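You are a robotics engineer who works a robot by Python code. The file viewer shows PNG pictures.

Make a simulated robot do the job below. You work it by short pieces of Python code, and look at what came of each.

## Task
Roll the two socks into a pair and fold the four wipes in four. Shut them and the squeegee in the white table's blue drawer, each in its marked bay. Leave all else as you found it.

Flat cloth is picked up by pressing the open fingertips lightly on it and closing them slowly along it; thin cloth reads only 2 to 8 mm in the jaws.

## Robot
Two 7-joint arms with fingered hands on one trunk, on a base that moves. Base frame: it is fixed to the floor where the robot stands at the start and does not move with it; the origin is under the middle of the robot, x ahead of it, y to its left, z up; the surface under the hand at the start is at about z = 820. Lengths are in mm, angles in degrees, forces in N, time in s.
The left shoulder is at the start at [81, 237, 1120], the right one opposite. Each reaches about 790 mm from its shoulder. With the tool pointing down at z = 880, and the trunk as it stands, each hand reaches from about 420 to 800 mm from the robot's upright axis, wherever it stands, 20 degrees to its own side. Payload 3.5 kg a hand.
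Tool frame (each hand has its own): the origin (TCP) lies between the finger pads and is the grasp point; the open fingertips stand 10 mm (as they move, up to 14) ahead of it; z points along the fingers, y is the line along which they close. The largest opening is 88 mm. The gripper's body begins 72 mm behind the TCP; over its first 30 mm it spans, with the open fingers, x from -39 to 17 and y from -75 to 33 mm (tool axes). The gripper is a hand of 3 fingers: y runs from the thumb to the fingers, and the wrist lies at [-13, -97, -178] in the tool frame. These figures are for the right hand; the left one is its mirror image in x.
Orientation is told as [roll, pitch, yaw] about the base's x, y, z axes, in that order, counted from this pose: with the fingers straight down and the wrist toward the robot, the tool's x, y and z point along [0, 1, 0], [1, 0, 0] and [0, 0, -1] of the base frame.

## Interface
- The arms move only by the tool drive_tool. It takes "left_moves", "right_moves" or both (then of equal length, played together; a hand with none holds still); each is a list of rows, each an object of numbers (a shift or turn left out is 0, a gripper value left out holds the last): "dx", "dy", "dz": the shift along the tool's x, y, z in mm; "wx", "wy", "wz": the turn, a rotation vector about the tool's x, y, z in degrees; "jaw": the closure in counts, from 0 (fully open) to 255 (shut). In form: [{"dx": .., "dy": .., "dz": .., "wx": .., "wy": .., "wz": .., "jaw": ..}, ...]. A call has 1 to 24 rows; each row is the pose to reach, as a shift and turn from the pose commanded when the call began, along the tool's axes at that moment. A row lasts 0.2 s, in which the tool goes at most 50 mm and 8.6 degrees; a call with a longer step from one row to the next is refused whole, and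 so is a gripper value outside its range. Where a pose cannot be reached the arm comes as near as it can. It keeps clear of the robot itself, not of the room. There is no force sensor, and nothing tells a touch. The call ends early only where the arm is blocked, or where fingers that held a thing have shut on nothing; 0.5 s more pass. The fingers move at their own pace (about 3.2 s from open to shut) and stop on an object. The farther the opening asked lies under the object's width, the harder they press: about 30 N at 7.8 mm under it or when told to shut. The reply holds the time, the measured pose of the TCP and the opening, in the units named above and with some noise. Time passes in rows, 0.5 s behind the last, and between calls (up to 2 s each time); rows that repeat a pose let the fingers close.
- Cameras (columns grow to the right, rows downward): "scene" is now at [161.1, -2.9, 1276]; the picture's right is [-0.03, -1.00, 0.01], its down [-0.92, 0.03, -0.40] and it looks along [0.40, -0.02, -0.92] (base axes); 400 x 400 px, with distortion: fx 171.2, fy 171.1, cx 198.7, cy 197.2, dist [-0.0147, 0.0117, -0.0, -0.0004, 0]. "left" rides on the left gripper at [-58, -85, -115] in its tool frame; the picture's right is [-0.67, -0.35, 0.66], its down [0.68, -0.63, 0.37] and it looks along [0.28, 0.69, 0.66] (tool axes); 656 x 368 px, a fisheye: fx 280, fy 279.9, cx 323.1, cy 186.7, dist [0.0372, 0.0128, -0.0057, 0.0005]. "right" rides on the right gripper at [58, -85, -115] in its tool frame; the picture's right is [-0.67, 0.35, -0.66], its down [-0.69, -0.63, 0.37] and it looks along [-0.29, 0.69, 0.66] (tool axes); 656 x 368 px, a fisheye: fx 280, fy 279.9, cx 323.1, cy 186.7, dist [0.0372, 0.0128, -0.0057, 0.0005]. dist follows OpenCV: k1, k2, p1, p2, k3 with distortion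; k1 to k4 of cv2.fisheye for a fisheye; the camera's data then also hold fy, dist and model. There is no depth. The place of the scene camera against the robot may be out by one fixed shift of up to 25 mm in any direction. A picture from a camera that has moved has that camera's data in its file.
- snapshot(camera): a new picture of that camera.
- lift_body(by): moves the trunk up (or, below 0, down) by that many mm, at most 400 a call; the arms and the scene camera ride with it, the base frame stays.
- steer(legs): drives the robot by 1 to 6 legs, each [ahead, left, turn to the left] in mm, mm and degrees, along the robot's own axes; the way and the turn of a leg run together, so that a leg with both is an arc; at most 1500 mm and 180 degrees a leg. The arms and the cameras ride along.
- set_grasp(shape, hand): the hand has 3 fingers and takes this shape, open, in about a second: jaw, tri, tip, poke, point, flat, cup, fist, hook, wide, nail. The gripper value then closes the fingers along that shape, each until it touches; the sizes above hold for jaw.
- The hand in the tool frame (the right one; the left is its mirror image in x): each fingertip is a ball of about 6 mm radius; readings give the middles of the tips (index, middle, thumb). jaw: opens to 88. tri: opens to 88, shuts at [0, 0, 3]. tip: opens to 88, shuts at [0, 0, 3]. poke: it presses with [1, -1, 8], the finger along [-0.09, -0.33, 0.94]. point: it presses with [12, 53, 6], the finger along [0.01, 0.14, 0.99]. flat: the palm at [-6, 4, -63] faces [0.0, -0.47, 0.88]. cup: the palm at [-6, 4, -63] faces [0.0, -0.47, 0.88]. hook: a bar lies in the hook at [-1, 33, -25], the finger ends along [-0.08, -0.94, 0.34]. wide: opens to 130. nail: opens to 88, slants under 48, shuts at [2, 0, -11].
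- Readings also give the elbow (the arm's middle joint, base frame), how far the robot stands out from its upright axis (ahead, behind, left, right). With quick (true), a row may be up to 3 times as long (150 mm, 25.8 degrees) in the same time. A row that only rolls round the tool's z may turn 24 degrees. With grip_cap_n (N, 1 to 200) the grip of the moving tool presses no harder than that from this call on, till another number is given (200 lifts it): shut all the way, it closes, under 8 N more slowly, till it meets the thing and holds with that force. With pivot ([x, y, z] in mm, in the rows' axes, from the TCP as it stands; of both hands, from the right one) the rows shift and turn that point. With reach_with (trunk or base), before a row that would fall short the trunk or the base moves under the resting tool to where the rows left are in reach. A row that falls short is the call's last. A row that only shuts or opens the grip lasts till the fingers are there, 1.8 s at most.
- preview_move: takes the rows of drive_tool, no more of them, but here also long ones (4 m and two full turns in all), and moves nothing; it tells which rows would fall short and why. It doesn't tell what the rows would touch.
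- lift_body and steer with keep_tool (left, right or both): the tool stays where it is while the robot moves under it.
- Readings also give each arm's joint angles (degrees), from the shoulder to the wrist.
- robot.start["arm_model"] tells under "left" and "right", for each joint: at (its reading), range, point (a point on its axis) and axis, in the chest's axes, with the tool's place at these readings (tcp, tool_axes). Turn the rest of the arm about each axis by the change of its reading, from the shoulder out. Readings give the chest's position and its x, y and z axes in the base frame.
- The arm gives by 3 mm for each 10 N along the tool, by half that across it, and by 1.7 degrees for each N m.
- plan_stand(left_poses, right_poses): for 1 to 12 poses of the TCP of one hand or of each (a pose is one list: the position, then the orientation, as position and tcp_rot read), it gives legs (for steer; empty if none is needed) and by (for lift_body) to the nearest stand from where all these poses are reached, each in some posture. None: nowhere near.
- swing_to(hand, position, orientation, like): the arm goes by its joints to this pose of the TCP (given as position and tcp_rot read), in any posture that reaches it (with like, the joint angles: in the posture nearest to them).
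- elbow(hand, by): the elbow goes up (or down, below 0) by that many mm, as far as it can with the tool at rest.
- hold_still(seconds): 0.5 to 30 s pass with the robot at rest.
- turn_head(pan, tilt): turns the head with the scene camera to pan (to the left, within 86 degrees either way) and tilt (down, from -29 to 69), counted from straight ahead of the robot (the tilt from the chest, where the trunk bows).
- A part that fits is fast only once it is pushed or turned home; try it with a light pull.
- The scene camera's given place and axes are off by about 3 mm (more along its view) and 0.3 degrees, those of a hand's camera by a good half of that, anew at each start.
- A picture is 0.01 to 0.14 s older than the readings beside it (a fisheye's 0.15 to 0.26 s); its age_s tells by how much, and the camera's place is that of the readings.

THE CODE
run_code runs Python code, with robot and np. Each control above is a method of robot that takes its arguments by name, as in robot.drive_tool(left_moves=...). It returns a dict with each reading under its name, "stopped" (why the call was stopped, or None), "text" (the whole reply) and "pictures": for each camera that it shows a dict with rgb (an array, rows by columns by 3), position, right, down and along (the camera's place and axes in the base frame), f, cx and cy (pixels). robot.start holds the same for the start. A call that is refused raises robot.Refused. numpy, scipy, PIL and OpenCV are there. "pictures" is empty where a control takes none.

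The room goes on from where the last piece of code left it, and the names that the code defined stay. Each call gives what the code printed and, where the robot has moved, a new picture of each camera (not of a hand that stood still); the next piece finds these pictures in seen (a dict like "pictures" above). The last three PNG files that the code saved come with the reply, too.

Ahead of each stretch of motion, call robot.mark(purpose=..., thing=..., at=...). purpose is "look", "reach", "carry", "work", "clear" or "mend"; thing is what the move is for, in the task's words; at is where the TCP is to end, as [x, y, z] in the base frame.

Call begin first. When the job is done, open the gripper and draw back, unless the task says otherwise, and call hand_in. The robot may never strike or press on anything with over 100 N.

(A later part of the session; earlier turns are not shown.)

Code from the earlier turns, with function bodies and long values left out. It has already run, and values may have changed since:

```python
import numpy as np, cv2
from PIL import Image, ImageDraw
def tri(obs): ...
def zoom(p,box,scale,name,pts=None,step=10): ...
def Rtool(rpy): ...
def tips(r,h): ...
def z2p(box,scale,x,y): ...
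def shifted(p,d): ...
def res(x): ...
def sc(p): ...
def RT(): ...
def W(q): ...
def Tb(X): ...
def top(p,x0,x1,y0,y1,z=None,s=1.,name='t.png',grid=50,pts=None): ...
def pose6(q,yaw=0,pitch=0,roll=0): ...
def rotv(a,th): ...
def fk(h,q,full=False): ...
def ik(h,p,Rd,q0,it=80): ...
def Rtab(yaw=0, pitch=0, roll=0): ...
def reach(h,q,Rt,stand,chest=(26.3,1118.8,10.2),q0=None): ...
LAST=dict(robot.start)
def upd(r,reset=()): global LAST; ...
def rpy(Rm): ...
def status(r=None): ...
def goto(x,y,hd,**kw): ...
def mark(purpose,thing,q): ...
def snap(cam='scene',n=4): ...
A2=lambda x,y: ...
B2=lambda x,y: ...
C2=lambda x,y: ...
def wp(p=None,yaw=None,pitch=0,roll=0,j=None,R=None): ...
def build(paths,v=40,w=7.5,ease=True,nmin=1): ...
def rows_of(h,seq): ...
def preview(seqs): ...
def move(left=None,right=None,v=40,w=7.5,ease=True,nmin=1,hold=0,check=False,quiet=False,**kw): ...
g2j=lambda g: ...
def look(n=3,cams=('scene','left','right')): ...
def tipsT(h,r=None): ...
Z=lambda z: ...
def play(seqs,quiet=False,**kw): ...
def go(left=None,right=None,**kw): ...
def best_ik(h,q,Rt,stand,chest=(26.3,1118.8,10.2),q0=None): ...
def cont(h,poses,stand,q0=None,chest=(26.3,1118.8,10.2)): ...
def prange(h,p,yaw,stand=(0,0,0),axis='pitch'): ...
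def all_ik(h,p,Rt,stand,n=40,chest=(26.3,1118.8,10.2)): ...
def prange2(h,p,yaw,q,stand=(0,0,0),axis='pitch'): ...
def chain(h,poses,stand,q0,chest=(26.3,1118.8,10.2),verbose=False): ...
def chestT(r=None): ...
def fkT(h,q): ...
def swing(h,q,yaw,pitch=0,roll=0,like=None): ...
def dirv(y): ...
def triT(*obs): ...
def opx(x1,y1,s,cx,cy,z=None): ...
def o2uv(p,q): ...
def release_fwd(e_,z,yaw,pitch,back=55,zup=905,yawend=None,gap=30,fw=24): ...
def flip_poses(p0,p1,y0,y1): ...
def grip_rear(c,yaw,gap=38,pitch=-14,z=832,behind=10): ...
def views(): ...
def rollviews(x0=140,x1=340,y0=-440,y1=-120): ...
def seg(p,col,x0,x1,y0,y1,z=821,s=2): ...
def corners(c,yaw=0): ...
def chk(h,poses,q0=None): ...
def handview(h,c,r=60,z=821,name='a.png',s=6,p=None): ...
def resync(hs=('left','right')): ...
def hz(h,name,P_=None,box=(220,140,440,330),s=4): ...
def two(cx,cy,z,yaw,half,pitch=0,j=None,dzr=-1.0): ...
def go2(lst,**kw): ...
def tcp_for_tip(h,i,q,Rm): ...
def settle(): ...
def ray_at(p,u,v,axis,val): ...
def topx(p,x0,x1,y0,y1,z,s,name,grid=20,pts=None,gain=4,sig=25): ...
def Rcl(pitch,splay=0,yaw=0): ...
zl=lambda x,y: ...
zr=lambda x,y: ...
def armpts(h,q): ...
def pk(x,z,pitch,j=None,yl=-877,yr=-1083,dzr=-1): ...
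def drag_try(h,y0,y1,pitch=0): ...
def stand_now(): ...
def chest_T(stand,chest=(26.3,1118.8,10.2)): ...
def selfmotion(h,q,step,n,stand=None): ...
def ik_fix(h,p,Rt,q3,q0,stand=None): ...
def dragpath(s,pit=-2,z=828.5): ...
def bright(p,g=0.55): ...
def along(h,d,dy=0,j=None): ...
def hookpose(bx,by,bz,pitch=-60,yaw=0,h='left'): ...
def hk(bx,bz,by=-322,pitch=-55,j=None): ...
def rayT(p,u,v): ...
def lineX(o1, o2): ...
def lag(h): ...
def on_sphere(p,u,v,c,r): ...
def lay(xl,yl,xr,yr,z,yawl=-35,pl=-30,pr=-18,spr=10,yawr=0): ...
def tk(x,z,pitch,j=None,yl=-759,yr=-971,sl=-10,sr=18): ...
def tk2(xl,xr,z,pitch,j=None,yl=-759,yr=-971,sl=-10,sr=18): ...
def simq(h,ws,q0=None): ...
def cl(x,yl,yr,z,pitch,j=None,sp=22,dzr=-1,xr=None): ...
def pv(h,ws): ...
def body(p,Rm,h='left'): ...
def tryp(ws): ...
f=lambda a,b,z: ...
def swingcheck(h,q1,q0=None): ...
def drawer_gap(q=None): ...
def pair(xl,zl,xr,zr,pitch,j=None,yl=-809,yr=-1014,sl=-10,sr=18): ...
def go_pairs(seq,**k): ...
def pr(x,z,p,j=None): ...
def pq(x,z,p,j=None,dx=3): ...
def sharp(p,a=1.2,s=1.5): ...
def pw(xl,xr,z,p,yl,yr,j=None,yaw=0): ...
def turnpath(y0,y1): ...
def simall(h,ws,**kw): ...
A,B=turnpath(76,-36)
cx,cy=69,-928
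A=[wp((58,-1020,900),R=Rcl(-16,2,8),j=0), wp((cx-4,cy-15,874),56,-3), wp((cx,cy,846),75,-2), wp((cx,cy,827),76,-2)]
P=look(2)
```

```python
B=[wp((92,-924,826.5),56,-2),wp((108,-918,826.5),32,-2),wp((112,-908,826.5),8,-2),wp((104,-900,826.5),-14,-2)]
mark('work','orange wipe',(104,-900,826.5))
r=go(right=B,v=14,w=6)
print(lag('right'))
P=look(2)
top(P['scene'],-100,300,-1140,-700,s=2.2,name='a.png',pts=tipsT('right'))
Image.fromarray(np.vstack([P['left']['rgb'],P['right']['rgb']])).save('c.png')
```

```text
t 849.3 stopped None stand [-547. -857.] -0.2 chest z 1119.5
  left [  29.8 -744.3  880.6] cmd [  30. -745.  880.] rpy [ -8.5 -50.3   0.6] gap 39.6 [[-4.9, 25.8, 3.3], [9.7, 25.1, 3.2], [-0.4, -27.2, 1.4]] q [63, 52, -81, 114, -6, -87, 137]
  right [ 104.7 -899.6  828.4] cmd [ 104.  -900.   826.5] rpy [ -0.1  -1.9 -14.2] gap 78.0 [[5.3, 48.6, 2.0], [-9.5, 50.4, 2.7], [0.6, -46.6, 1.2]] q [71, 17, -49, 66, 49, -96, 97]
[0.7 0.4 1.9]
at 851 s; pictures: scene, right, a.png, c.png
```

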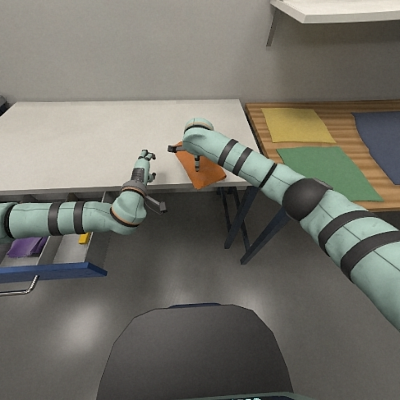

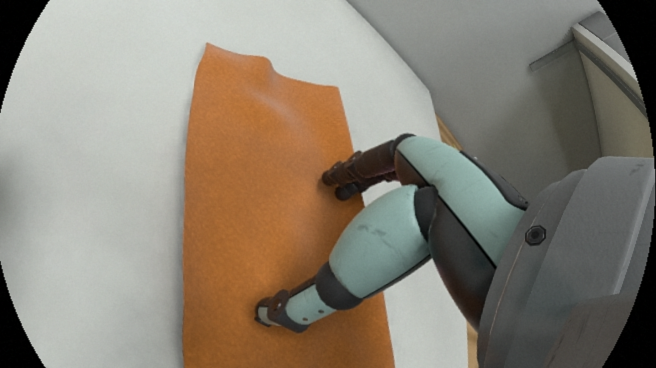

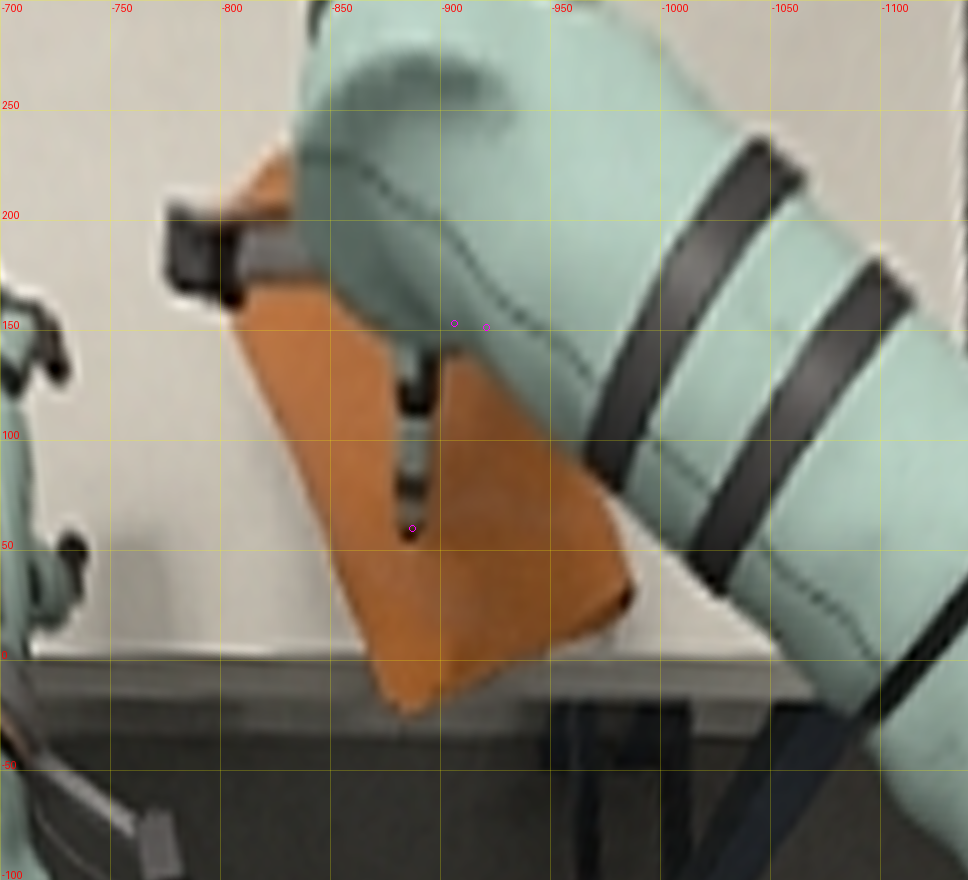

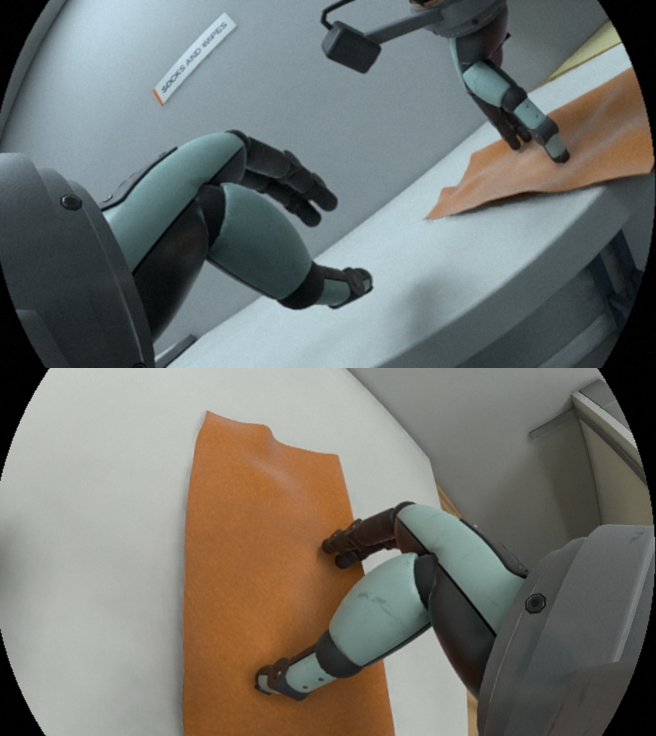

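```python
top(P['right'],-100,300,-1100,-700,z=823,s=2.2,name='a.png',pts=tipsT('right'))
print(tipsT('right'))
for y1 in(-36,-40,-44):
    print(pv('right',[wp((96,-905,826),y1,-0.7)]))
```

```text
[[ 153.11611002 -906.37859308  828.00319913]
 [ 151.25097799 -921.17434049  827.38908102]
 [  59.69707516 -887.58662852  825.65458363]]
every row is in reach
every row is in reach
every row is in reach
at 854 s; pictures: scene, a.png
```

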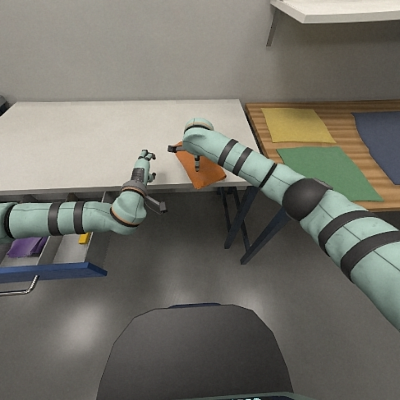

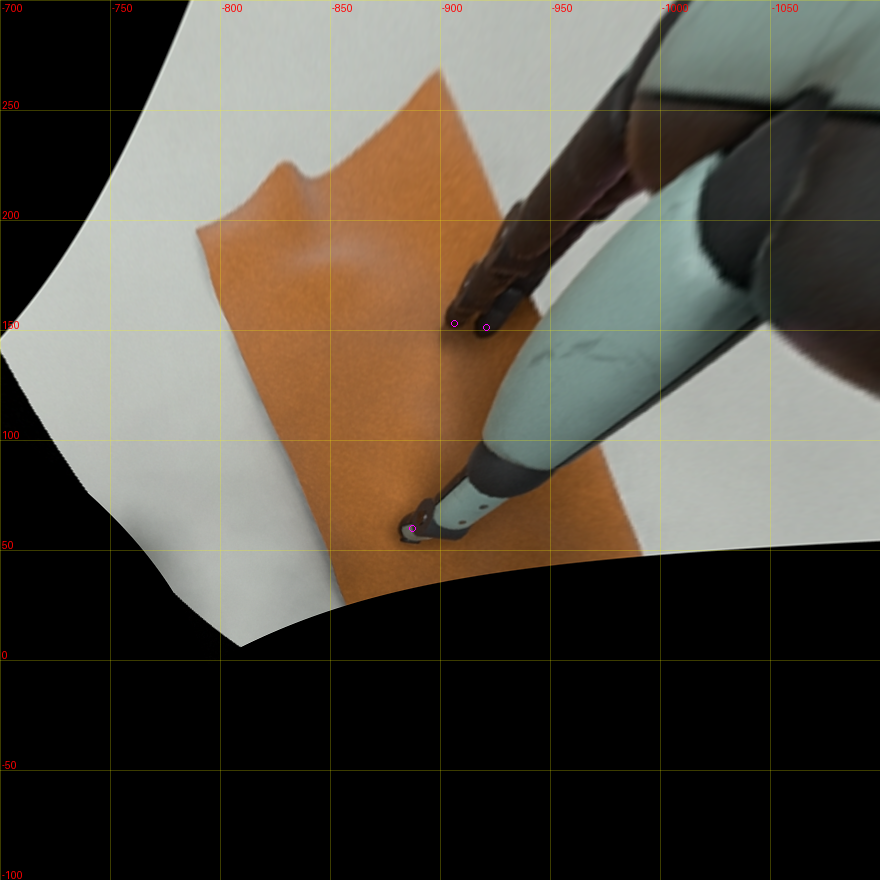

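```python
B=[wp((103,-901,826),-18,-0.8),wp((94,-904,826),-30,-0.7),wp((82,-907,826),-39,-0.7)]
mark('work','orange wipe',(82,-907,826))
r=go(right=B,v=12,w=4.5)
print(lag('right'))
P=look(2)
top(P['scene'],-100,300,-1140,-700,s=2.2,name='a.png',pts=tipsT('right'))
top(P['right'],-100,300,-1100,-700,z=823,s=2.2,name='b.png',pts=tipsT('right'))
Image.fromarray(np.vstack([P['left']['rgb'],P['right']['rgb']])).save('c.png')
```

```text
t 856.8 stopped None stand [-547. -857.] -0.2 chest z 1119.1
  left [  30.  -744.1  880.5] cmd [  30. -745.  880.] rpy [ -8.6 -50.3   0.7] gap 39.6 [[-4.9, 25.8, 3.3], [9.7, 25.1, 3.2], [-0.4, -27.2, 1.4]] q [63, 52, -81, 114, -6, -87, 137]
  right [  83.  -906.5  827.7] cmd [  82. -907.  826.] rpy [ -0.2  -0.9 -39.1] gap 81.6 [[5.3, 48.6, 2.0], [-9.5, 50.4, 2.7], [-0.1, -50.5, 1.8]] q [71, 10, -44, 61, 51, -120, 126]
[1.  0.5 1.7]
at 858 s; pictures: scene, right, a.png, b.png, c.png
```

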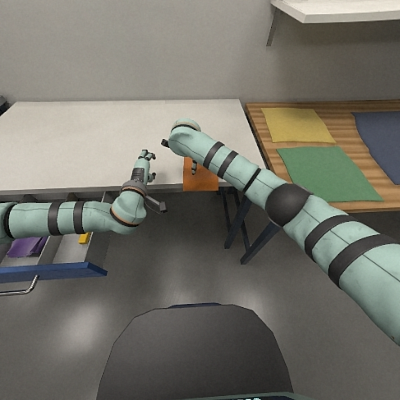

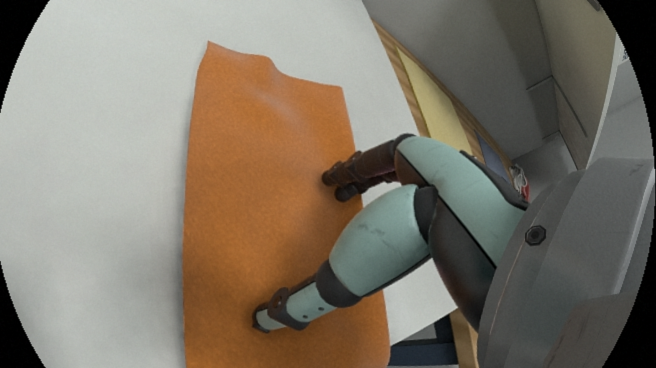

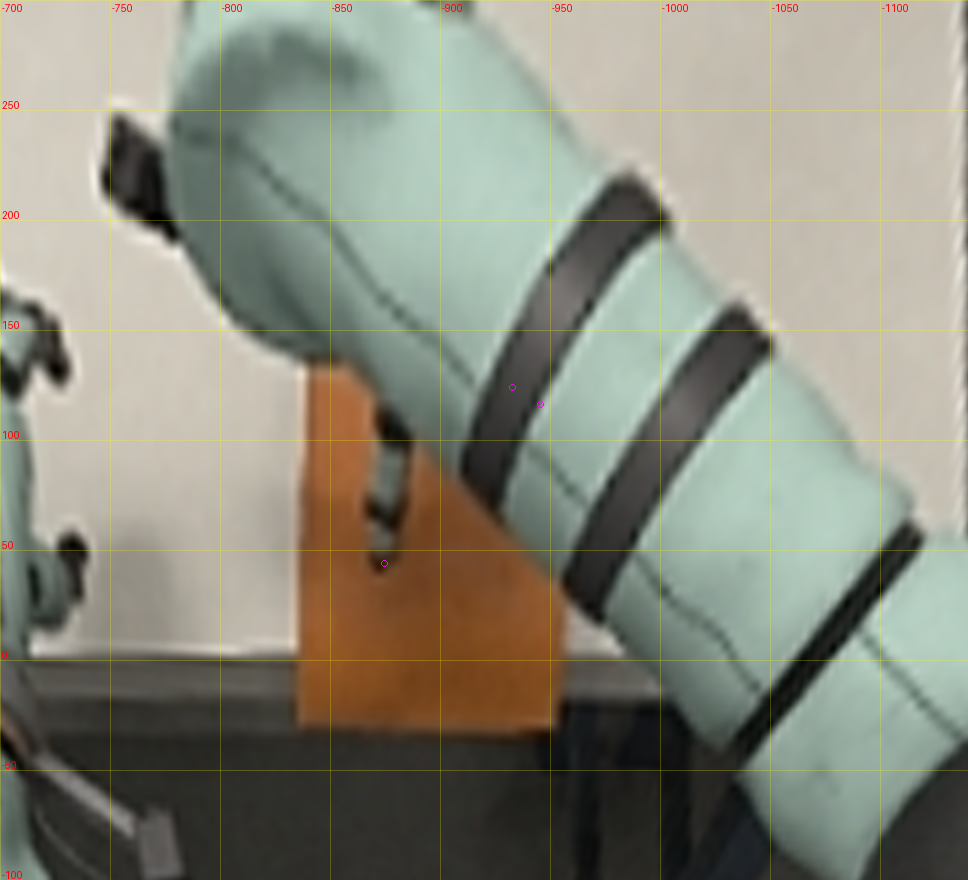

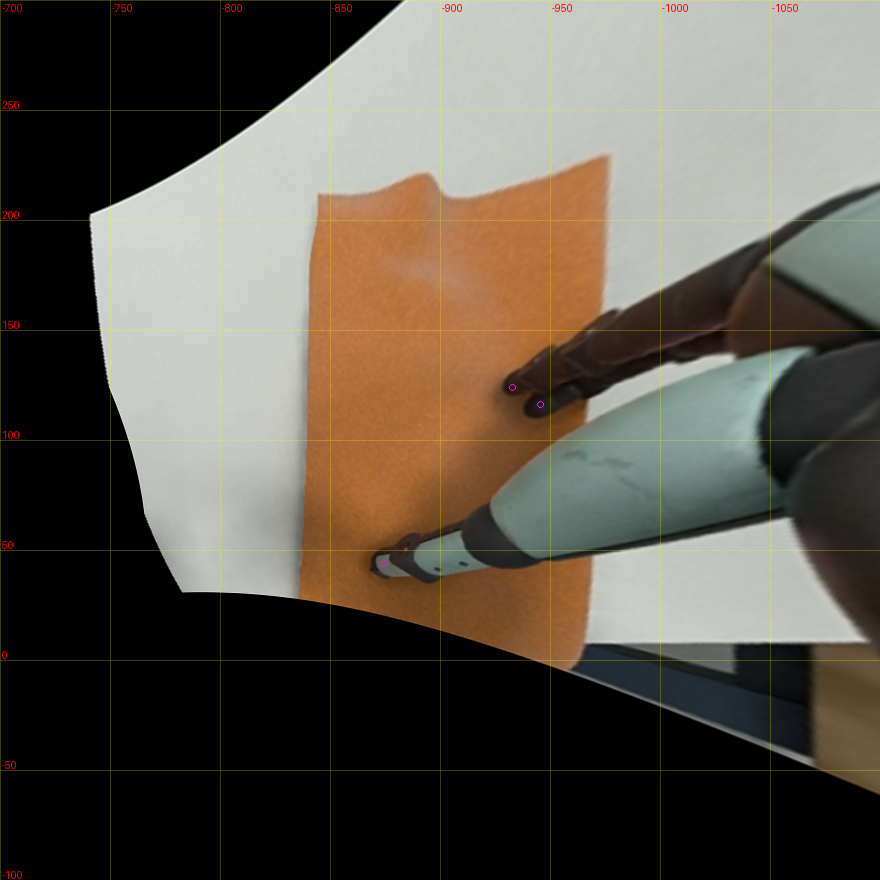

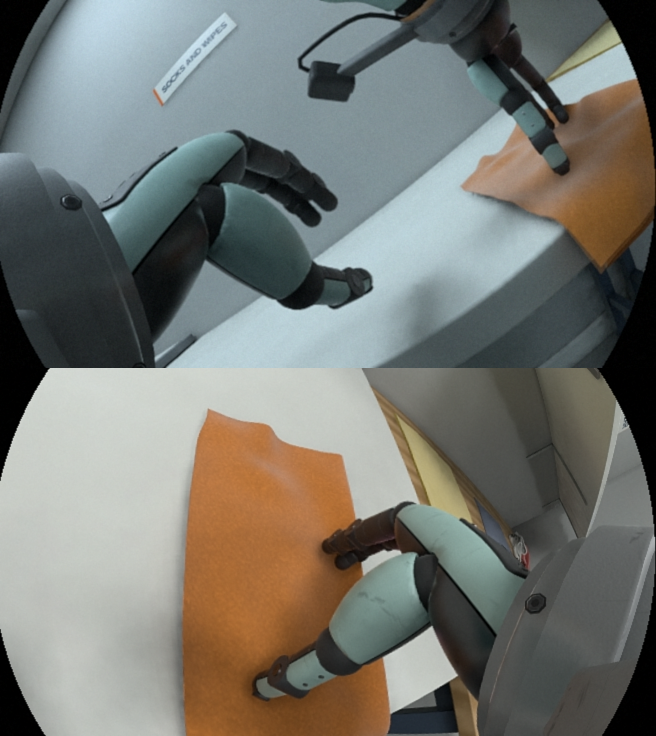

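```python
kk=dict(yl=-854,yr=-944,sl=-24,sr=24)
R_=[wp((81,-908,846),-37,-2),wp((58,-926,878),-18,-15),wp((10,-946,885),R=Rcl(-38,18)),wp((-22,-946,878),R=Rcl(-47,22),j=g2j(66)),wp((-45,-944,862),R=Rcl(-54,24),j=g2j(62))]
L_=[wp((30,-745,880),R=Rcl(-50,-8)),wp((25,-748,880),R=Rcl(-50,-9)),wp((0,-785,880),R=Rcl(-50,-15),j=g2j(52)),wp((-26,-826,874),R=Rcl(-52,-21),j=g2j(60)),wp((-45,-854,862),R=Rcl(-54,-24),j=g2j(62))]
sq=build({'left':L_,'right':R_},v=30,w=8)
def camT(h,p,R): return p+R@np.array([58 if h=='right' else -58,-85,-115.])
def wrT(h,p,R): return p+R@np.array([-13 if h=='right' else 13,-97,-178.])
for a,b in zip(sq['left'],sq['right']):
    print(np.round(a[0]),np.round(b[0]),'camcam',round(np.linalg.norm(camT('left',a[0],a[1])-camT('right',b[0],b[1]))),'camR-tcpL',round(np.linalg.norm(a[0]-camT('right',b[0],b[1]))),'wr',round(np.linalg.norm(wrT('left',a[0],a[1])-wrT('right',b[0],b[1]))))
print(preview(sq)['text'][:200])
```

```text
[  30. -745.  880.] [  81. -908.  843.] camcam 177 camR-tcpL 100 wr 239
[  29. -745.  880.] [  77. -912.  859.] camcam 163 camR-tcpL 109 wr 236
[  28. -746.  880.] [  68. -919.  871.] camcam 146 camR-tcpL 122 wr 235
[  25. -748.  880.] [  59. -925.  878.] camcam 130 camR-tcpL 134 wr 235
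[  22. -751.  880.] [  50. -931.  880.] camcam 121 camR-tcpL 151 wr 243
[  18. -757.  880.] [  40. -936.  882.] camcam 117 camR-tcpL 168 wr 255
[  12. -766.  880.] [  30. -941.  884.] camcam 117 camR-tcpL 182 wr 267
[   6. -775.  880.] [  20. -945.  885.] camcam 118 camR-tcpL 193 wr 279
[   0. -784.  880.] [  11. -946.  885.] camcam 122 camR-tcpL 202 wr 290
[  -5. -793.  880.] [   3. -946.  885.] camcam 118 camR-tcpL 200 wr 289
[ -10. -801.  879.] [  -3. -946.  884.] camcam 114 camR-tcpL 197 wr 287
[ -16. -811.  877.] [ -10. -946.  882.] camcam 108 camR-tcpL 193 wr 283
[ -24. -823.  875.] [ -20. -946.  879.] camcam 100 camR-tcpL 187 wr 277
[ -37. -842.  867.] [ -35. -945.  869.] camcam 86 camR-tcpL 180 wr 266
[ -45. -854.  862.] [ -45. -944.  862.] camcam 78 camR-tcpL 175 wr 259
every row is in reach
left fingertips at the last pose, as now bent (base frame): [[188.0, -525.0, 883.0], [195.0, -513.0, 879.0], [160.0, -513.0, 839.0]]
right fingertips at the last pose, as now ben
at 858 s; pictures: scene
```

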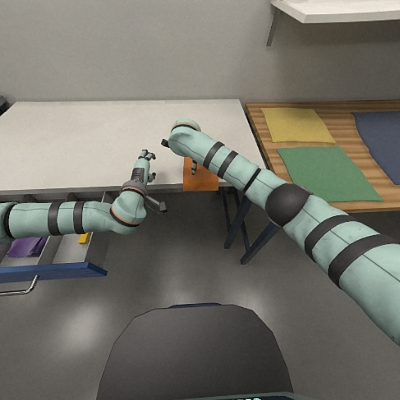

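```python
mark('reach','orange wipe',(-45,-900,862))
r=go(left=L_,right=R_,v=30,w=8)
print(drawer_gap())
e,m6,q=simq('left',[pair(-58,832,-58,832,-64,**kk)[0],pair(-42,811,-42,811,-71,**kk)[0]]); print(e,m6,q,drawer_gap(q))
P=look(2)
top(P['scene'],-100,300,-1140,-700,s=2.2,name='a.png')
Image.fromarray(np.vstack([P['left']['rgb'],P['right']['rgb']])).resize((984,1104)).save('c.png')
```

```text
t 861.8 stopped None stand [-547. -857.] -0.2 chest z 1119.5
  left [ -45.2 -854.1  862.1] cmd [ -45. -854.  862.] rpy [-23.5 -54.   -0.3] gap 60.2 [[-5.5, 36.3, 2.7], [9.3, 35.6, 2.7], [0.8, -36.2, 2.3]] q [58, 40, -86, 114, -22, -88, 144]
  right [ -45.5 -944.4  862.7] cmd [ -45. -944.  862.] rpy [ 23.6 -53.9   0.1] gap 60.2 [[5.5, 33.7, 5.7], [-9.5, 34.6, 3.5], [0.5, -28.1, 2.9]] q [37, 49, -64, 119, -37, -64, 131]
(130, [-245.0, -495.0, 960.0])
0.0 90 [ 53.  31. -92.  92. -46. -94. 160.] (72, [-261.0, -528.0, 920.0])
at 862 s; pictures: scene, right, left, a.png, c.png
```

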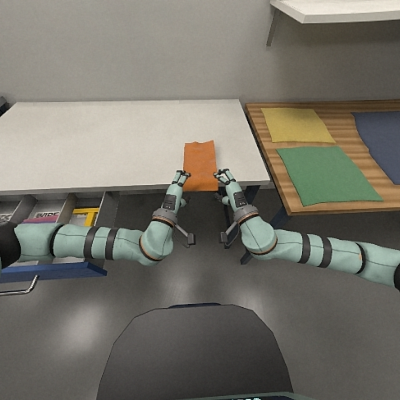

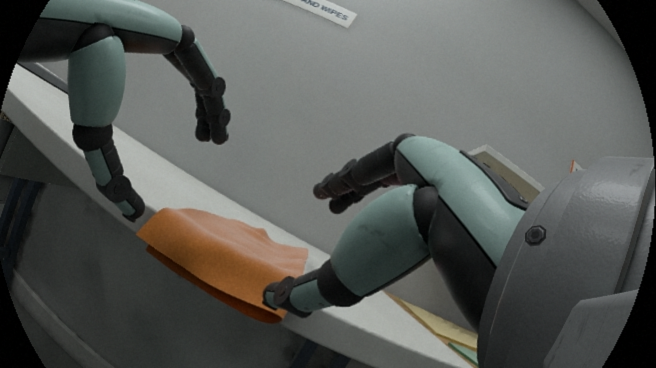

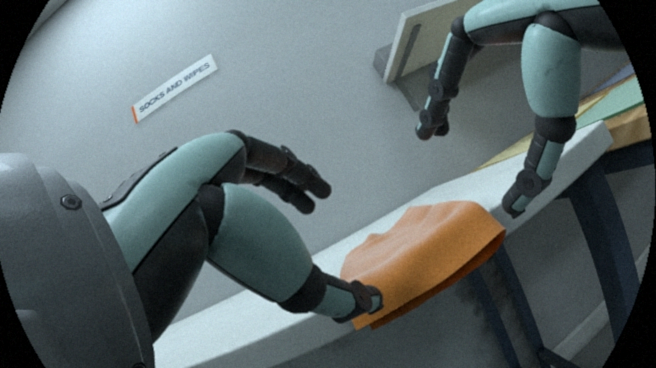

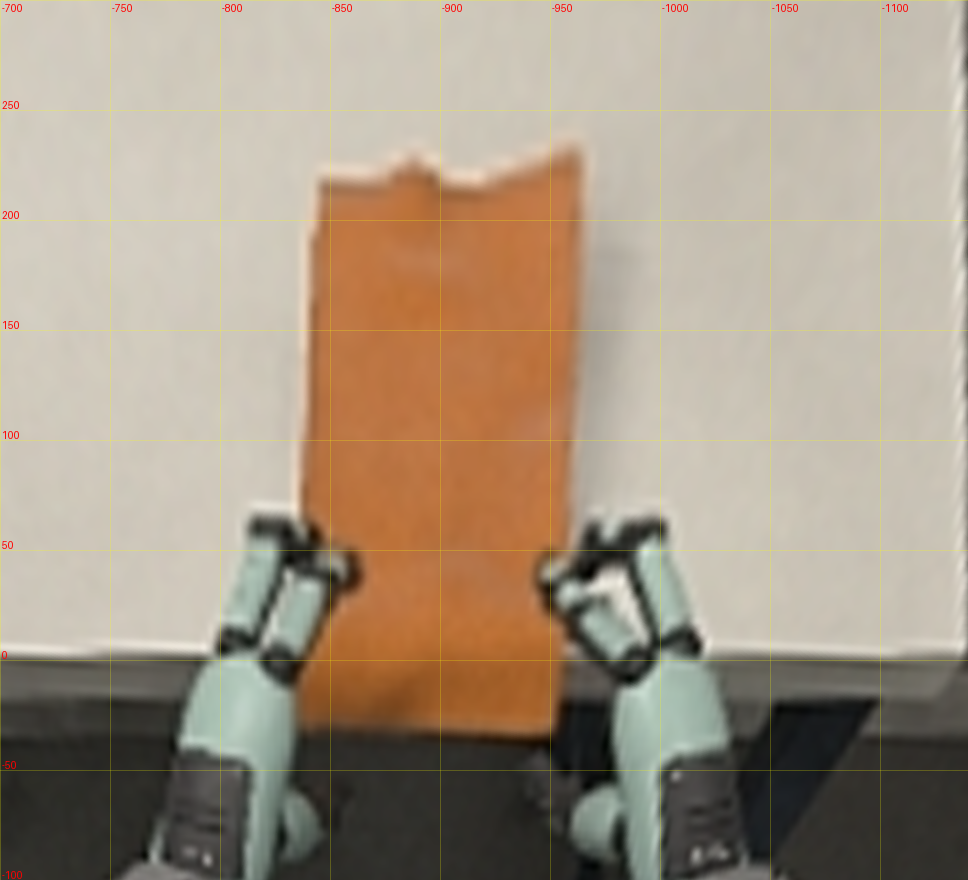

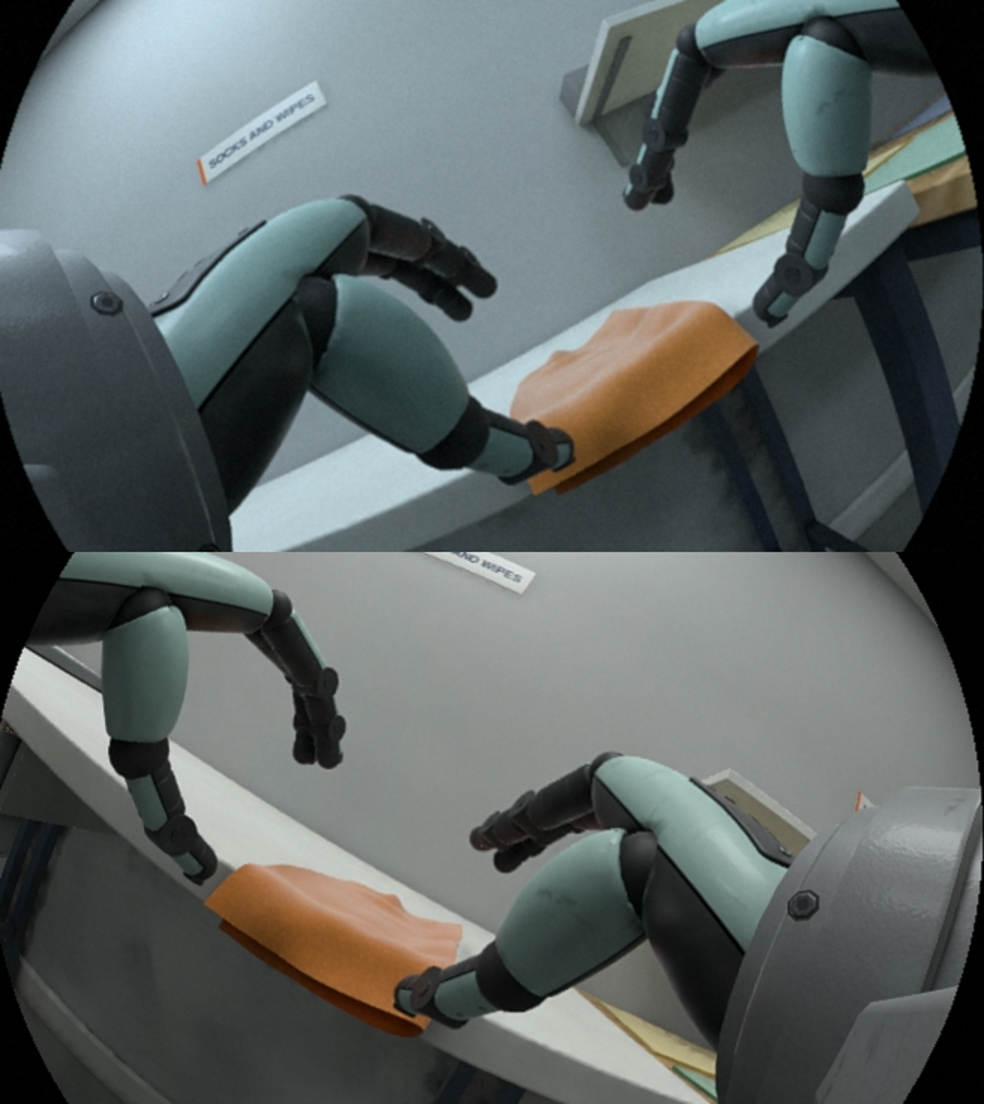

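```python
def t2(a,b): return triT([(P['left'],a[0]/1.5,a[1]/1.5),(P['right'],b[0]/1.5,(b[1]-552)/1.5)])
try:
    print(t2((533,494),(207,903)))
    print(t2((558,492),(219,926)))
    print(t2((757,345),(428,1032)))
except Exception as e: print(e)
zoom(P['left'],(320,180,540,350),4.5,'a.png',step=20)
zoom(P['right'],(120,190,340,340),4.5,'b.png',step=20)
```

```text
not enough values to unpack (expected 3, got 2)
at 862 s; pictures: a.png, b.png
```

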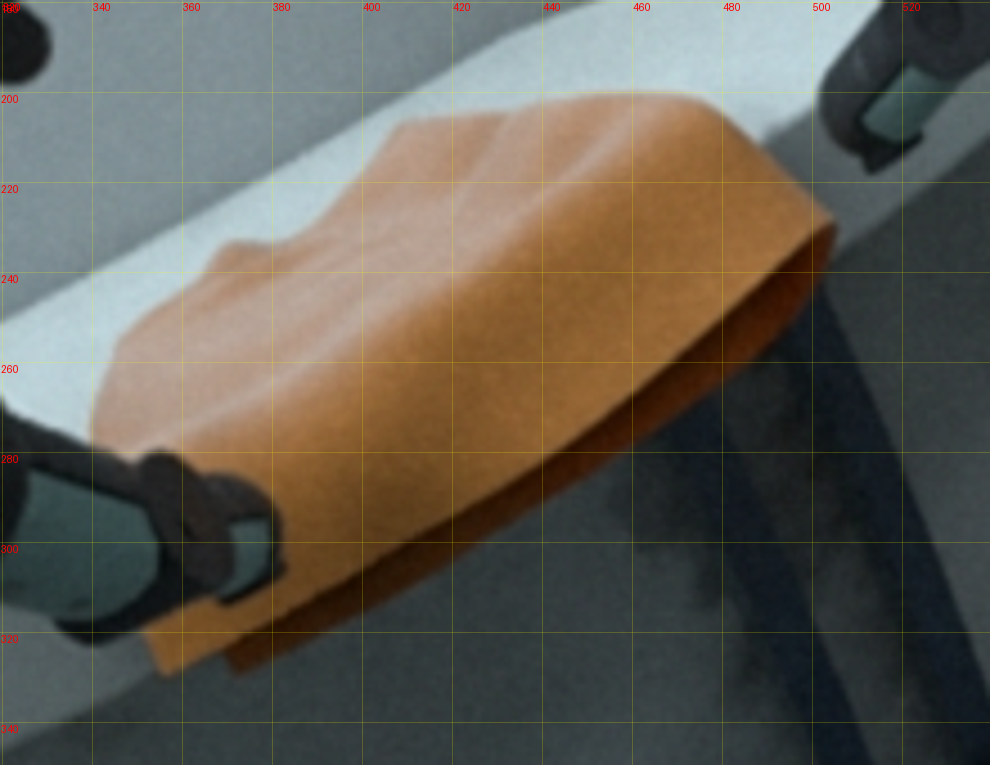

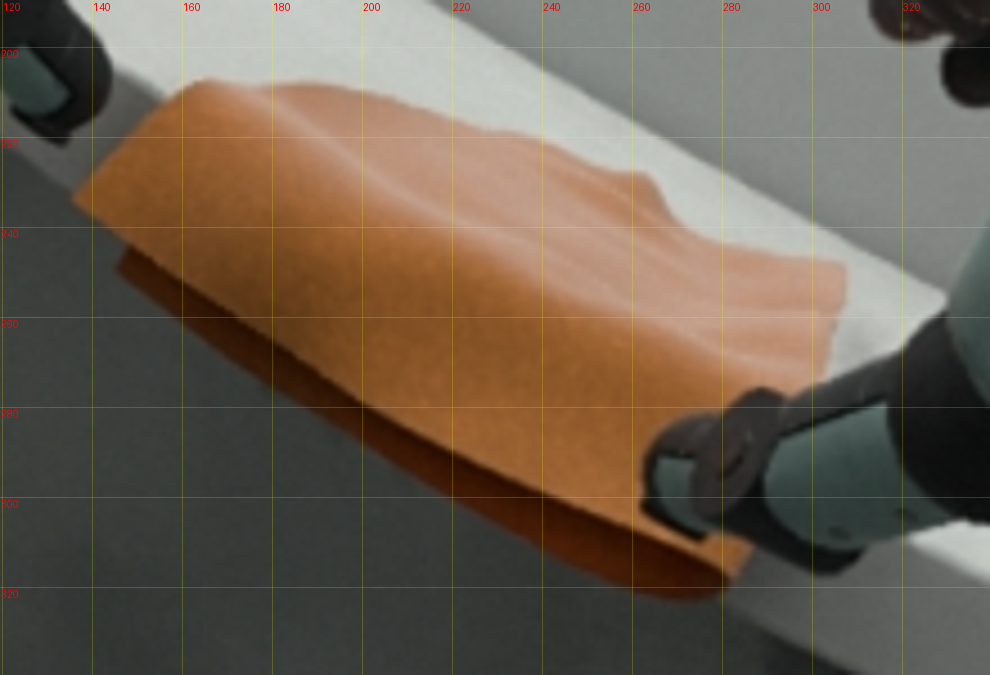

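```python
print(triT((P['left'],355.5,329),(P['right'],135.5,233)))
print(triT((P['left'],371,329),(P['right'],145,249)))
print(triT((P['left'],505,229),(P['right'],281.5,318)))
def tipsAt(h,w,gap):
    s=1 if h=='right' else -1
    t=np.array([[5*s,gap/2+6,3],[-9*s,gap/2+6,3],[0,-gap/2-6,2]])
    return np.round(w['p']+t@w['R'].T,1)
for x,z,p,g in[(-58,832,-64,62),(-42,811,-71,62),(-2,811,-71,62),(-6,814,-71,30),(-13,824,-71,2)]:
    a,b=pair(x,z,x,z,p,**kk); print(x,z,tipsAt('left',a,g).tolist(),tipsAt('right',b,g).tolist())
```

```text
(array([ -16. , -834.3,  800.4]), [[0.0, -0.1], [-0.1, 0.0]])
(array([  -6.9, -842.6,  791.4]), [[0.2, 0.2], [0.0, -0.2]])
(array([ -29.3, -953.4,  809.5]), [[0.2, 0.1], [-0.0, -0.2]])
-58 832 [[-41.1, -859.8, 864.9], [-36.0, -847.0, 862.4], [-72.6, -854.8, 797.9]] [[-41.1, -938.2, 864.9], [-36.0, -951.0, 862.4], [-72.6, -943.2, 797.9]]
-42 811 [[-29.3, -859.8, 845.8], [-23.9, -847.0, 843.9], [-52.3, -854.8, 775.4]] [[-29.3, -938.2, 845.8], [-23.9, -951.0, 843.9], [-52.3, -943.2, 775.4]]
-2 811 [[10.7, -859.8, 845.8], [16.1, -847.0, 843.9], [-12.3, -854.8, 775.4]] [[10.7, -938.2, 845.8], [16.1, -951.0, 843.9], [-12.3, -943.2, 775.4]]
-6 814 [[1.5, -859.8, 833.6], [6.9, -847.0, 831.8], [-11.1, -854.8, 793.5]] [[1.5, -938.2, 833.6], [6.9, -951.0, 831.8], [-11.1, -943.2, 793.5]]
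-13 824 [[-10.1, -859.8, 830.4], [-4.7, -847.0, 828.5], [-13.6, -854.8, 816.8]] [[-10.1, -938.2, 830.4], [-4.7, -951.0, 828.5], [-13.6, -943.2, 816.8]]
at 862 s; pictures: none, as the robot has not moved
```

```python
kk=dict(yl=-857,yr=-938,sl=-25,sr=25)
seq=[pair(-58,832,-58,832,-64,**kk),pair(-42,811,-42,811,-71,g2j(62),**kk),pair(3,811,1,811,-71,**kk),pair(-1,814,-3,814,-71,g2j(30),**kk)]
mark('reach','orange wipe',(-1,-897,814))
r=go_pairs(seq,v=[22,20,18,8],w=6,hold=2,grip_cap_n=14)
print(drawer_gap(),lag('left'),lag('right'))
P=look(2)
print(np.round(tipsT('left'),1),np.round(tipsT('right'),1))
zoom(P['left'],(250,100,560,368),3.2,'a.png',step=0)
zoom(P['right'],(96,100,406,368),3.2,'b.png',step=0)
```

```text
t 866.0 stopped None stand [-547. -857.] -0.2 chest z 1119.5
  left [  -0.9 -857.1  814.1] cmd [  -1. -857.  814.] rpy [-25.  -71.2   0.1] gap 29.8 [[-4.6, 21.3, 2.2], [9.0, 20.7, 2.6], [0.3, -21.5, 3.3]] q [56, 30, -90, 85, -47, -89, 164]
  right [  -2.2 -938.4  814.4] cmd [  -3. -938.  814.] rpy [ 25.3 -70.9  -0.5] gap 18.0 [[5.5, 14.2, 3.2], [-9.1, 15.3, 2.9], [0.1, -12.8, 1.9]] q [38, 38, -68, 91, -72, -67, 160]
(82, [-249.0, -537.0, 929.0]) [ 0.1 -0.1  0.1] [ 0.8 -0.4  0.4]
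[[   6.1 -862.2  834.2]
 [  11.6 -850.   831.7]
 [  -4.8 -858.2  792.7]] [[   3.  -932.1  827.6]
 [   8.9 -945.5  826.7]
 [  -4.8 -937.4  801.8]]
at 866 s; pictures: scene, right, left, a.png, b.png
```

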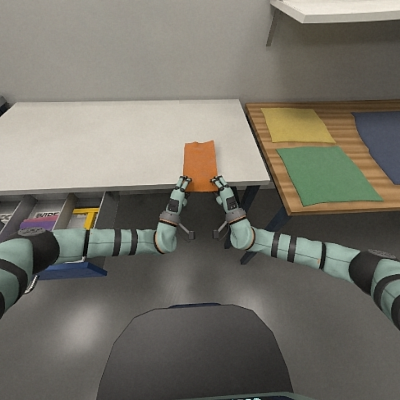

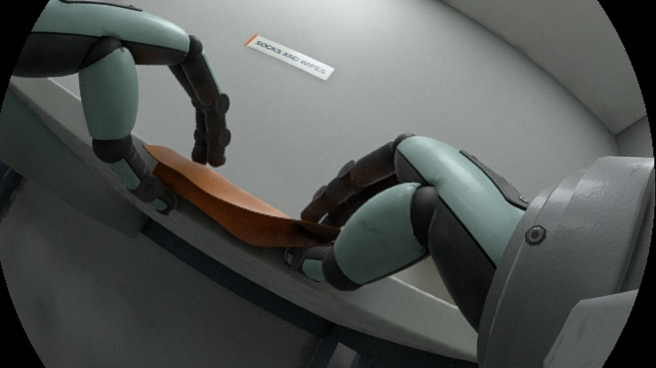

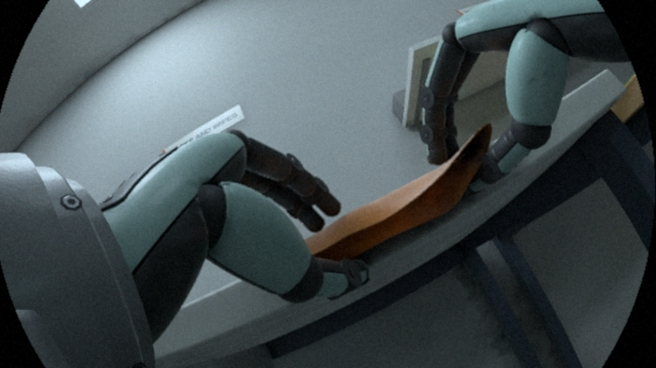

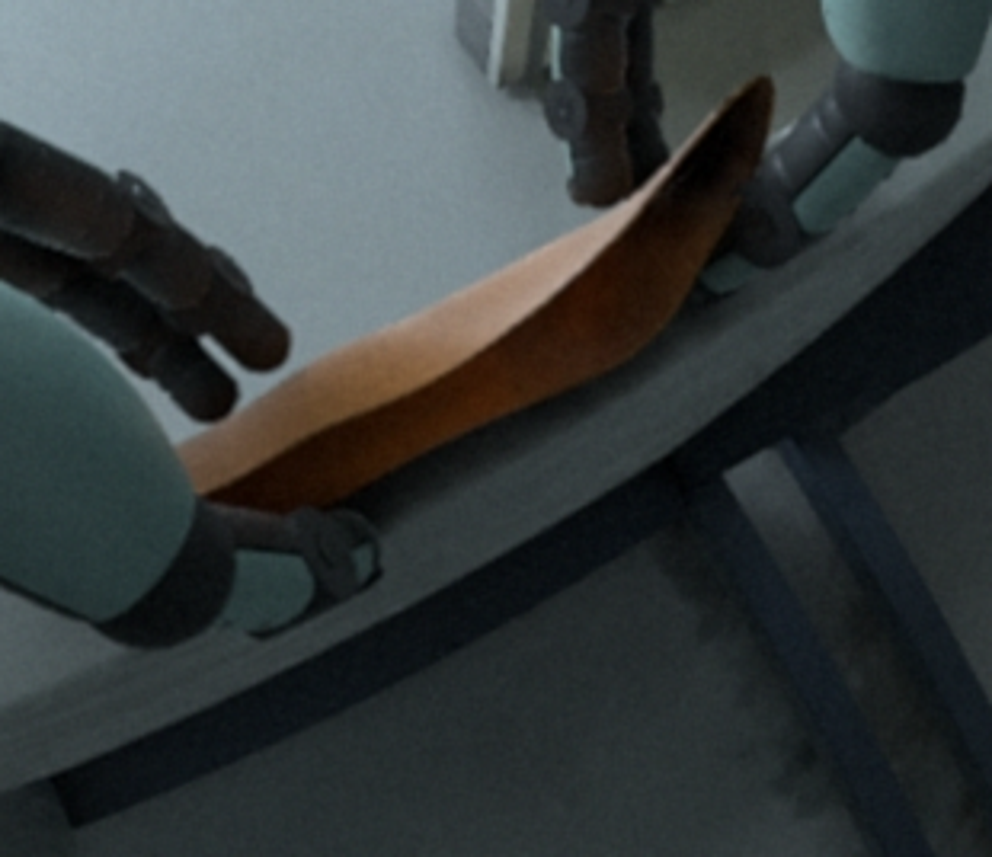

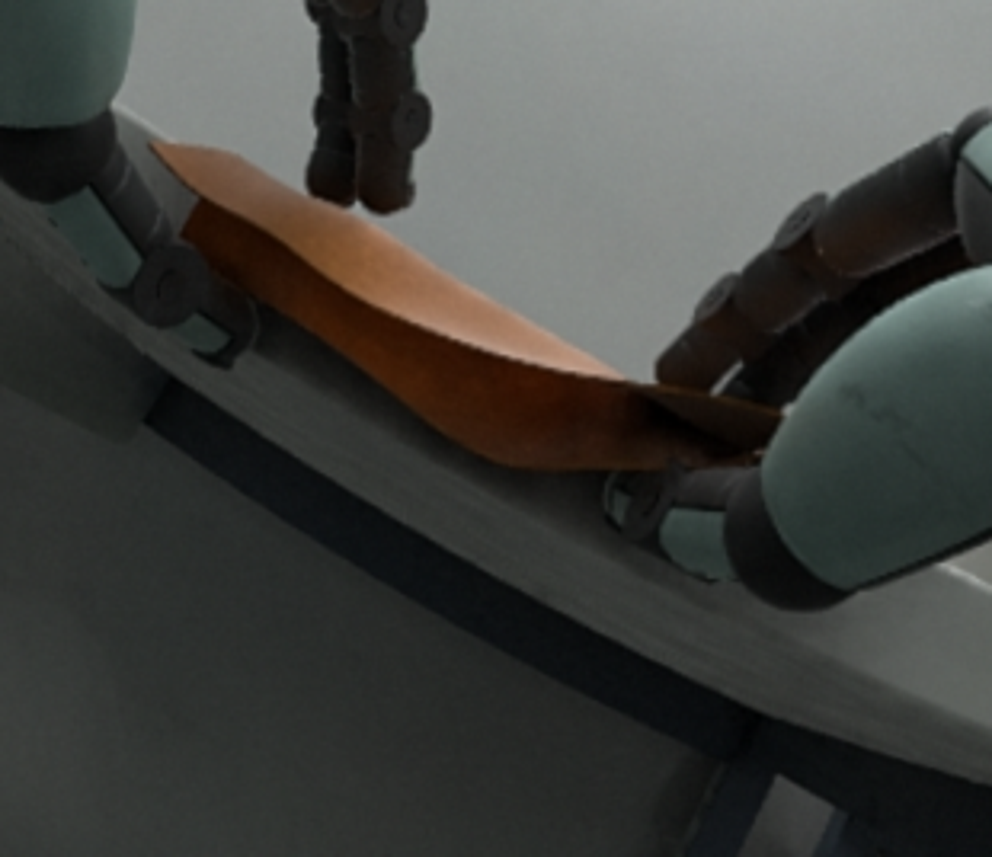

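```python
seq=[pair(-6,820,-8,821,-71,g2j(12),**kk),pair(-7,824,-10,824,-71,255,**kk)]
mark('work','orange wipe',(8,-897,875))
r=go_pairs(seq,v=6,w=6,hold=3,grip_cap_n=14)
print(LAST['left_finger_gap'],LAST['right_finger_gap'])
k=dict(yl=-857,yr=-938,sl=-24.5,sr=24.5)
r=go_pairs([pq(-2,845,-66,dx=-2),pq(8,875,-58,dx=-1)],v=20,w=6)
P=look(2)
zoom(P['left'],(250,100,560,368),3.2,'a.png',step=0)
zoom(P['right'],(96,100,406,368),3.2,'b.png',step=0)
```

```text
t 868.6 stopped None stand [-547. -857.] -0.2 chest z 1119.5
  left [  -6.9 -857.1  824.2] cmd [  -7. -857.  824.] rpy [-25.  -71.2   0. ] gap 7.2 [[-4.2, 8.6, 2.3], [9.5, 7.8, 1.7], [-0.2, -3.6, -0.2]] q [56, 31, -90, 89, -46, -89, 161]
  right [  -9.3 -938.9  824. ] cmd [ -10. -938.  824.] rpy [ 25.3 -70.9  -0.5] gap 7.9 [[3.1, 7.3, 1.2], [-9.0, 7.6, 2.7], [0.8, -3.8, 0.0]] q [38, 39, -68, 94, -70, -67, 157]
7.2 7.9
t 869.8 stopped None stand [-547. -857.] -0.2 chest z 1119.4
  left [   7.4 -857.4  875.5] cmd [   8. -857.  875.] rpy [-24.1 -58.   -0.4] gap 5.3 [[-3.5, 8.4, 3.0], [9.2, 7.8, 2.1], [0.3, -3.9, 1.3]] q [63, 39, -85, 105, -25, -82, 147]
  right [   7.3 -938.8  875.9] cmd [   7. -938.  875.] rpy [ 24.8 -58.   -0.4] gap 7.7 [[3.1, 7.3, 1.2], [-9.0, 7.6, 2.7], [0.8, -3.8, 0.0]] q [43, 46, -63, 110, -42, -59, 135]
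at 870 s; pictures: scene, right, left, a.png, b.png
```

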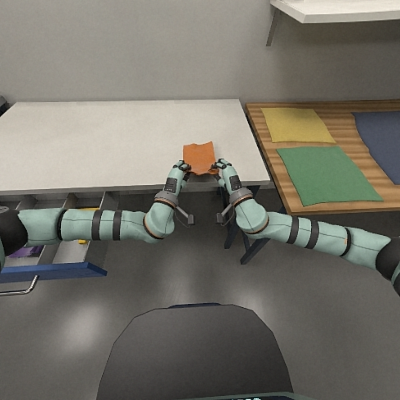

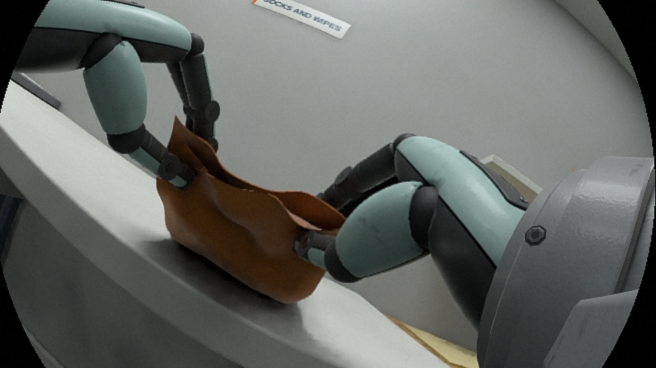

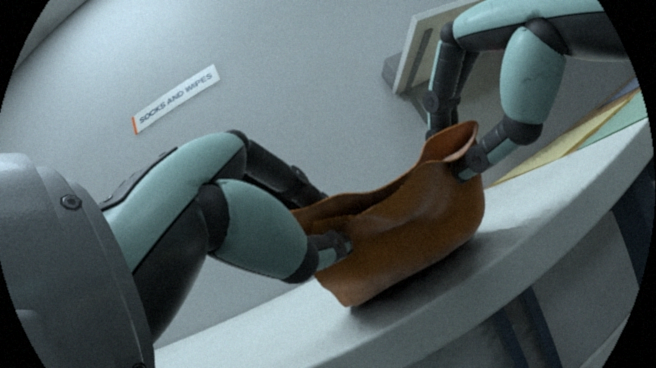

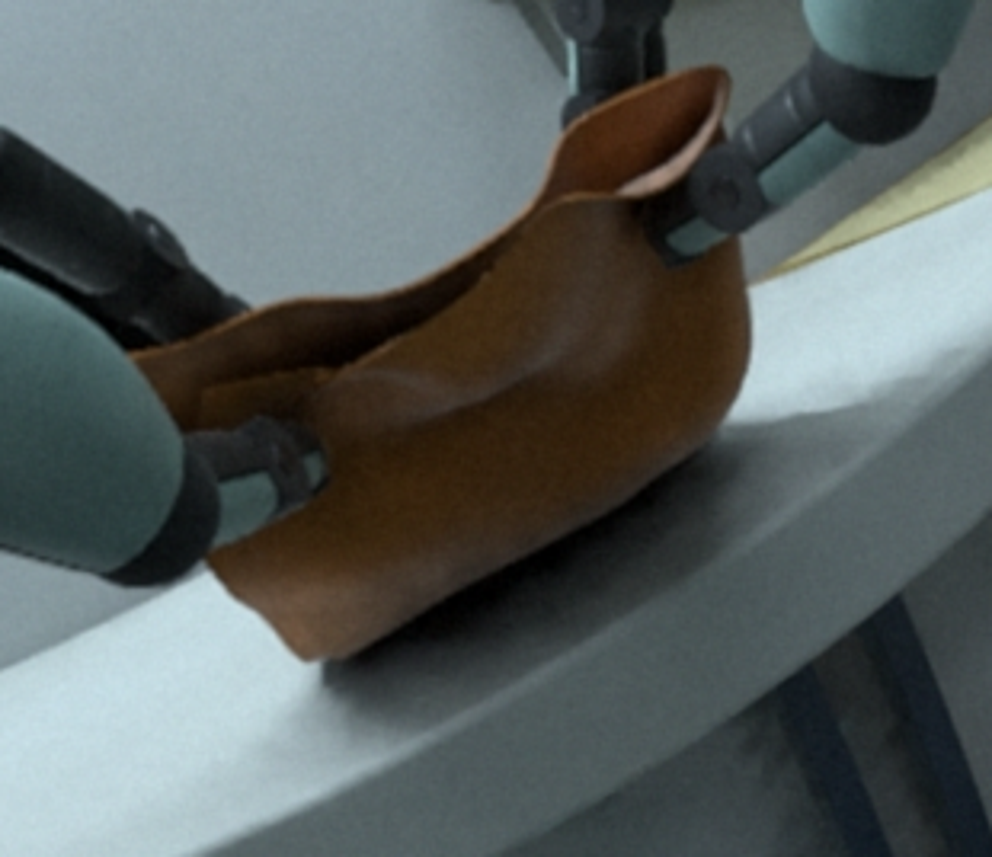

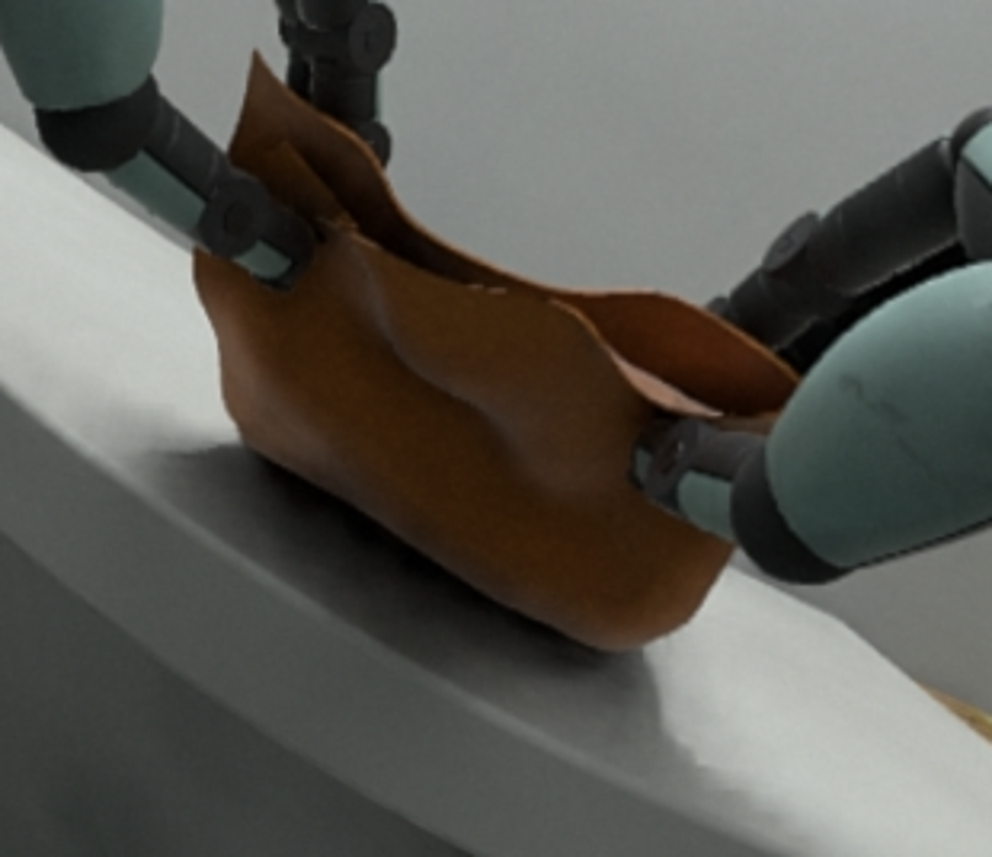

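```python
k=dict(yl=-855,yr=-940,sl=-24,sr=24)
mark('work','orange wipe',(10,-897,1070))
r=go_pairs([pq(28,975,-34,dx=0),pq(10,1070,-22,dx=0)],v=32,w=7)
P=look(2)
zoom(P['scene'],(120,80,280,240),5,'a.png',step=0)
Image.fromarray(np.vstack([P['left']['rgb'],P['right']['rgb']])).resize((984,1104)).save('c.png')
```

```text
t 872.0 stopped None stand [-547. -857.] -0.2 chest z 1119.6
  left [   9.9 -855.1 1070.6] cmd [  10. -855. 1070.] rpy [-24.1 -22.   -0.1] gap 5.3 [[-3.5, 8.4, 3.0], [9.2, 7.8, 2.1], [0.3, -3.9, 1.3]] q [96, 54, -68, 117, 61, -80, 124]
  right [   9.8 -940.6 1070.9] cmd [  10. -940. 1070.] rpy [ 24.1 -22.1  -0.3] gap 7.2 [[4.8, 7.4, 2.0], [-9.0, 7.6, 2.7], [0.8, -3.9, 1.4]] q [83, 63, -55, 122, 63, -76, 111]
at 874 s; pictures: scene, right, left, a.png, c.png
```

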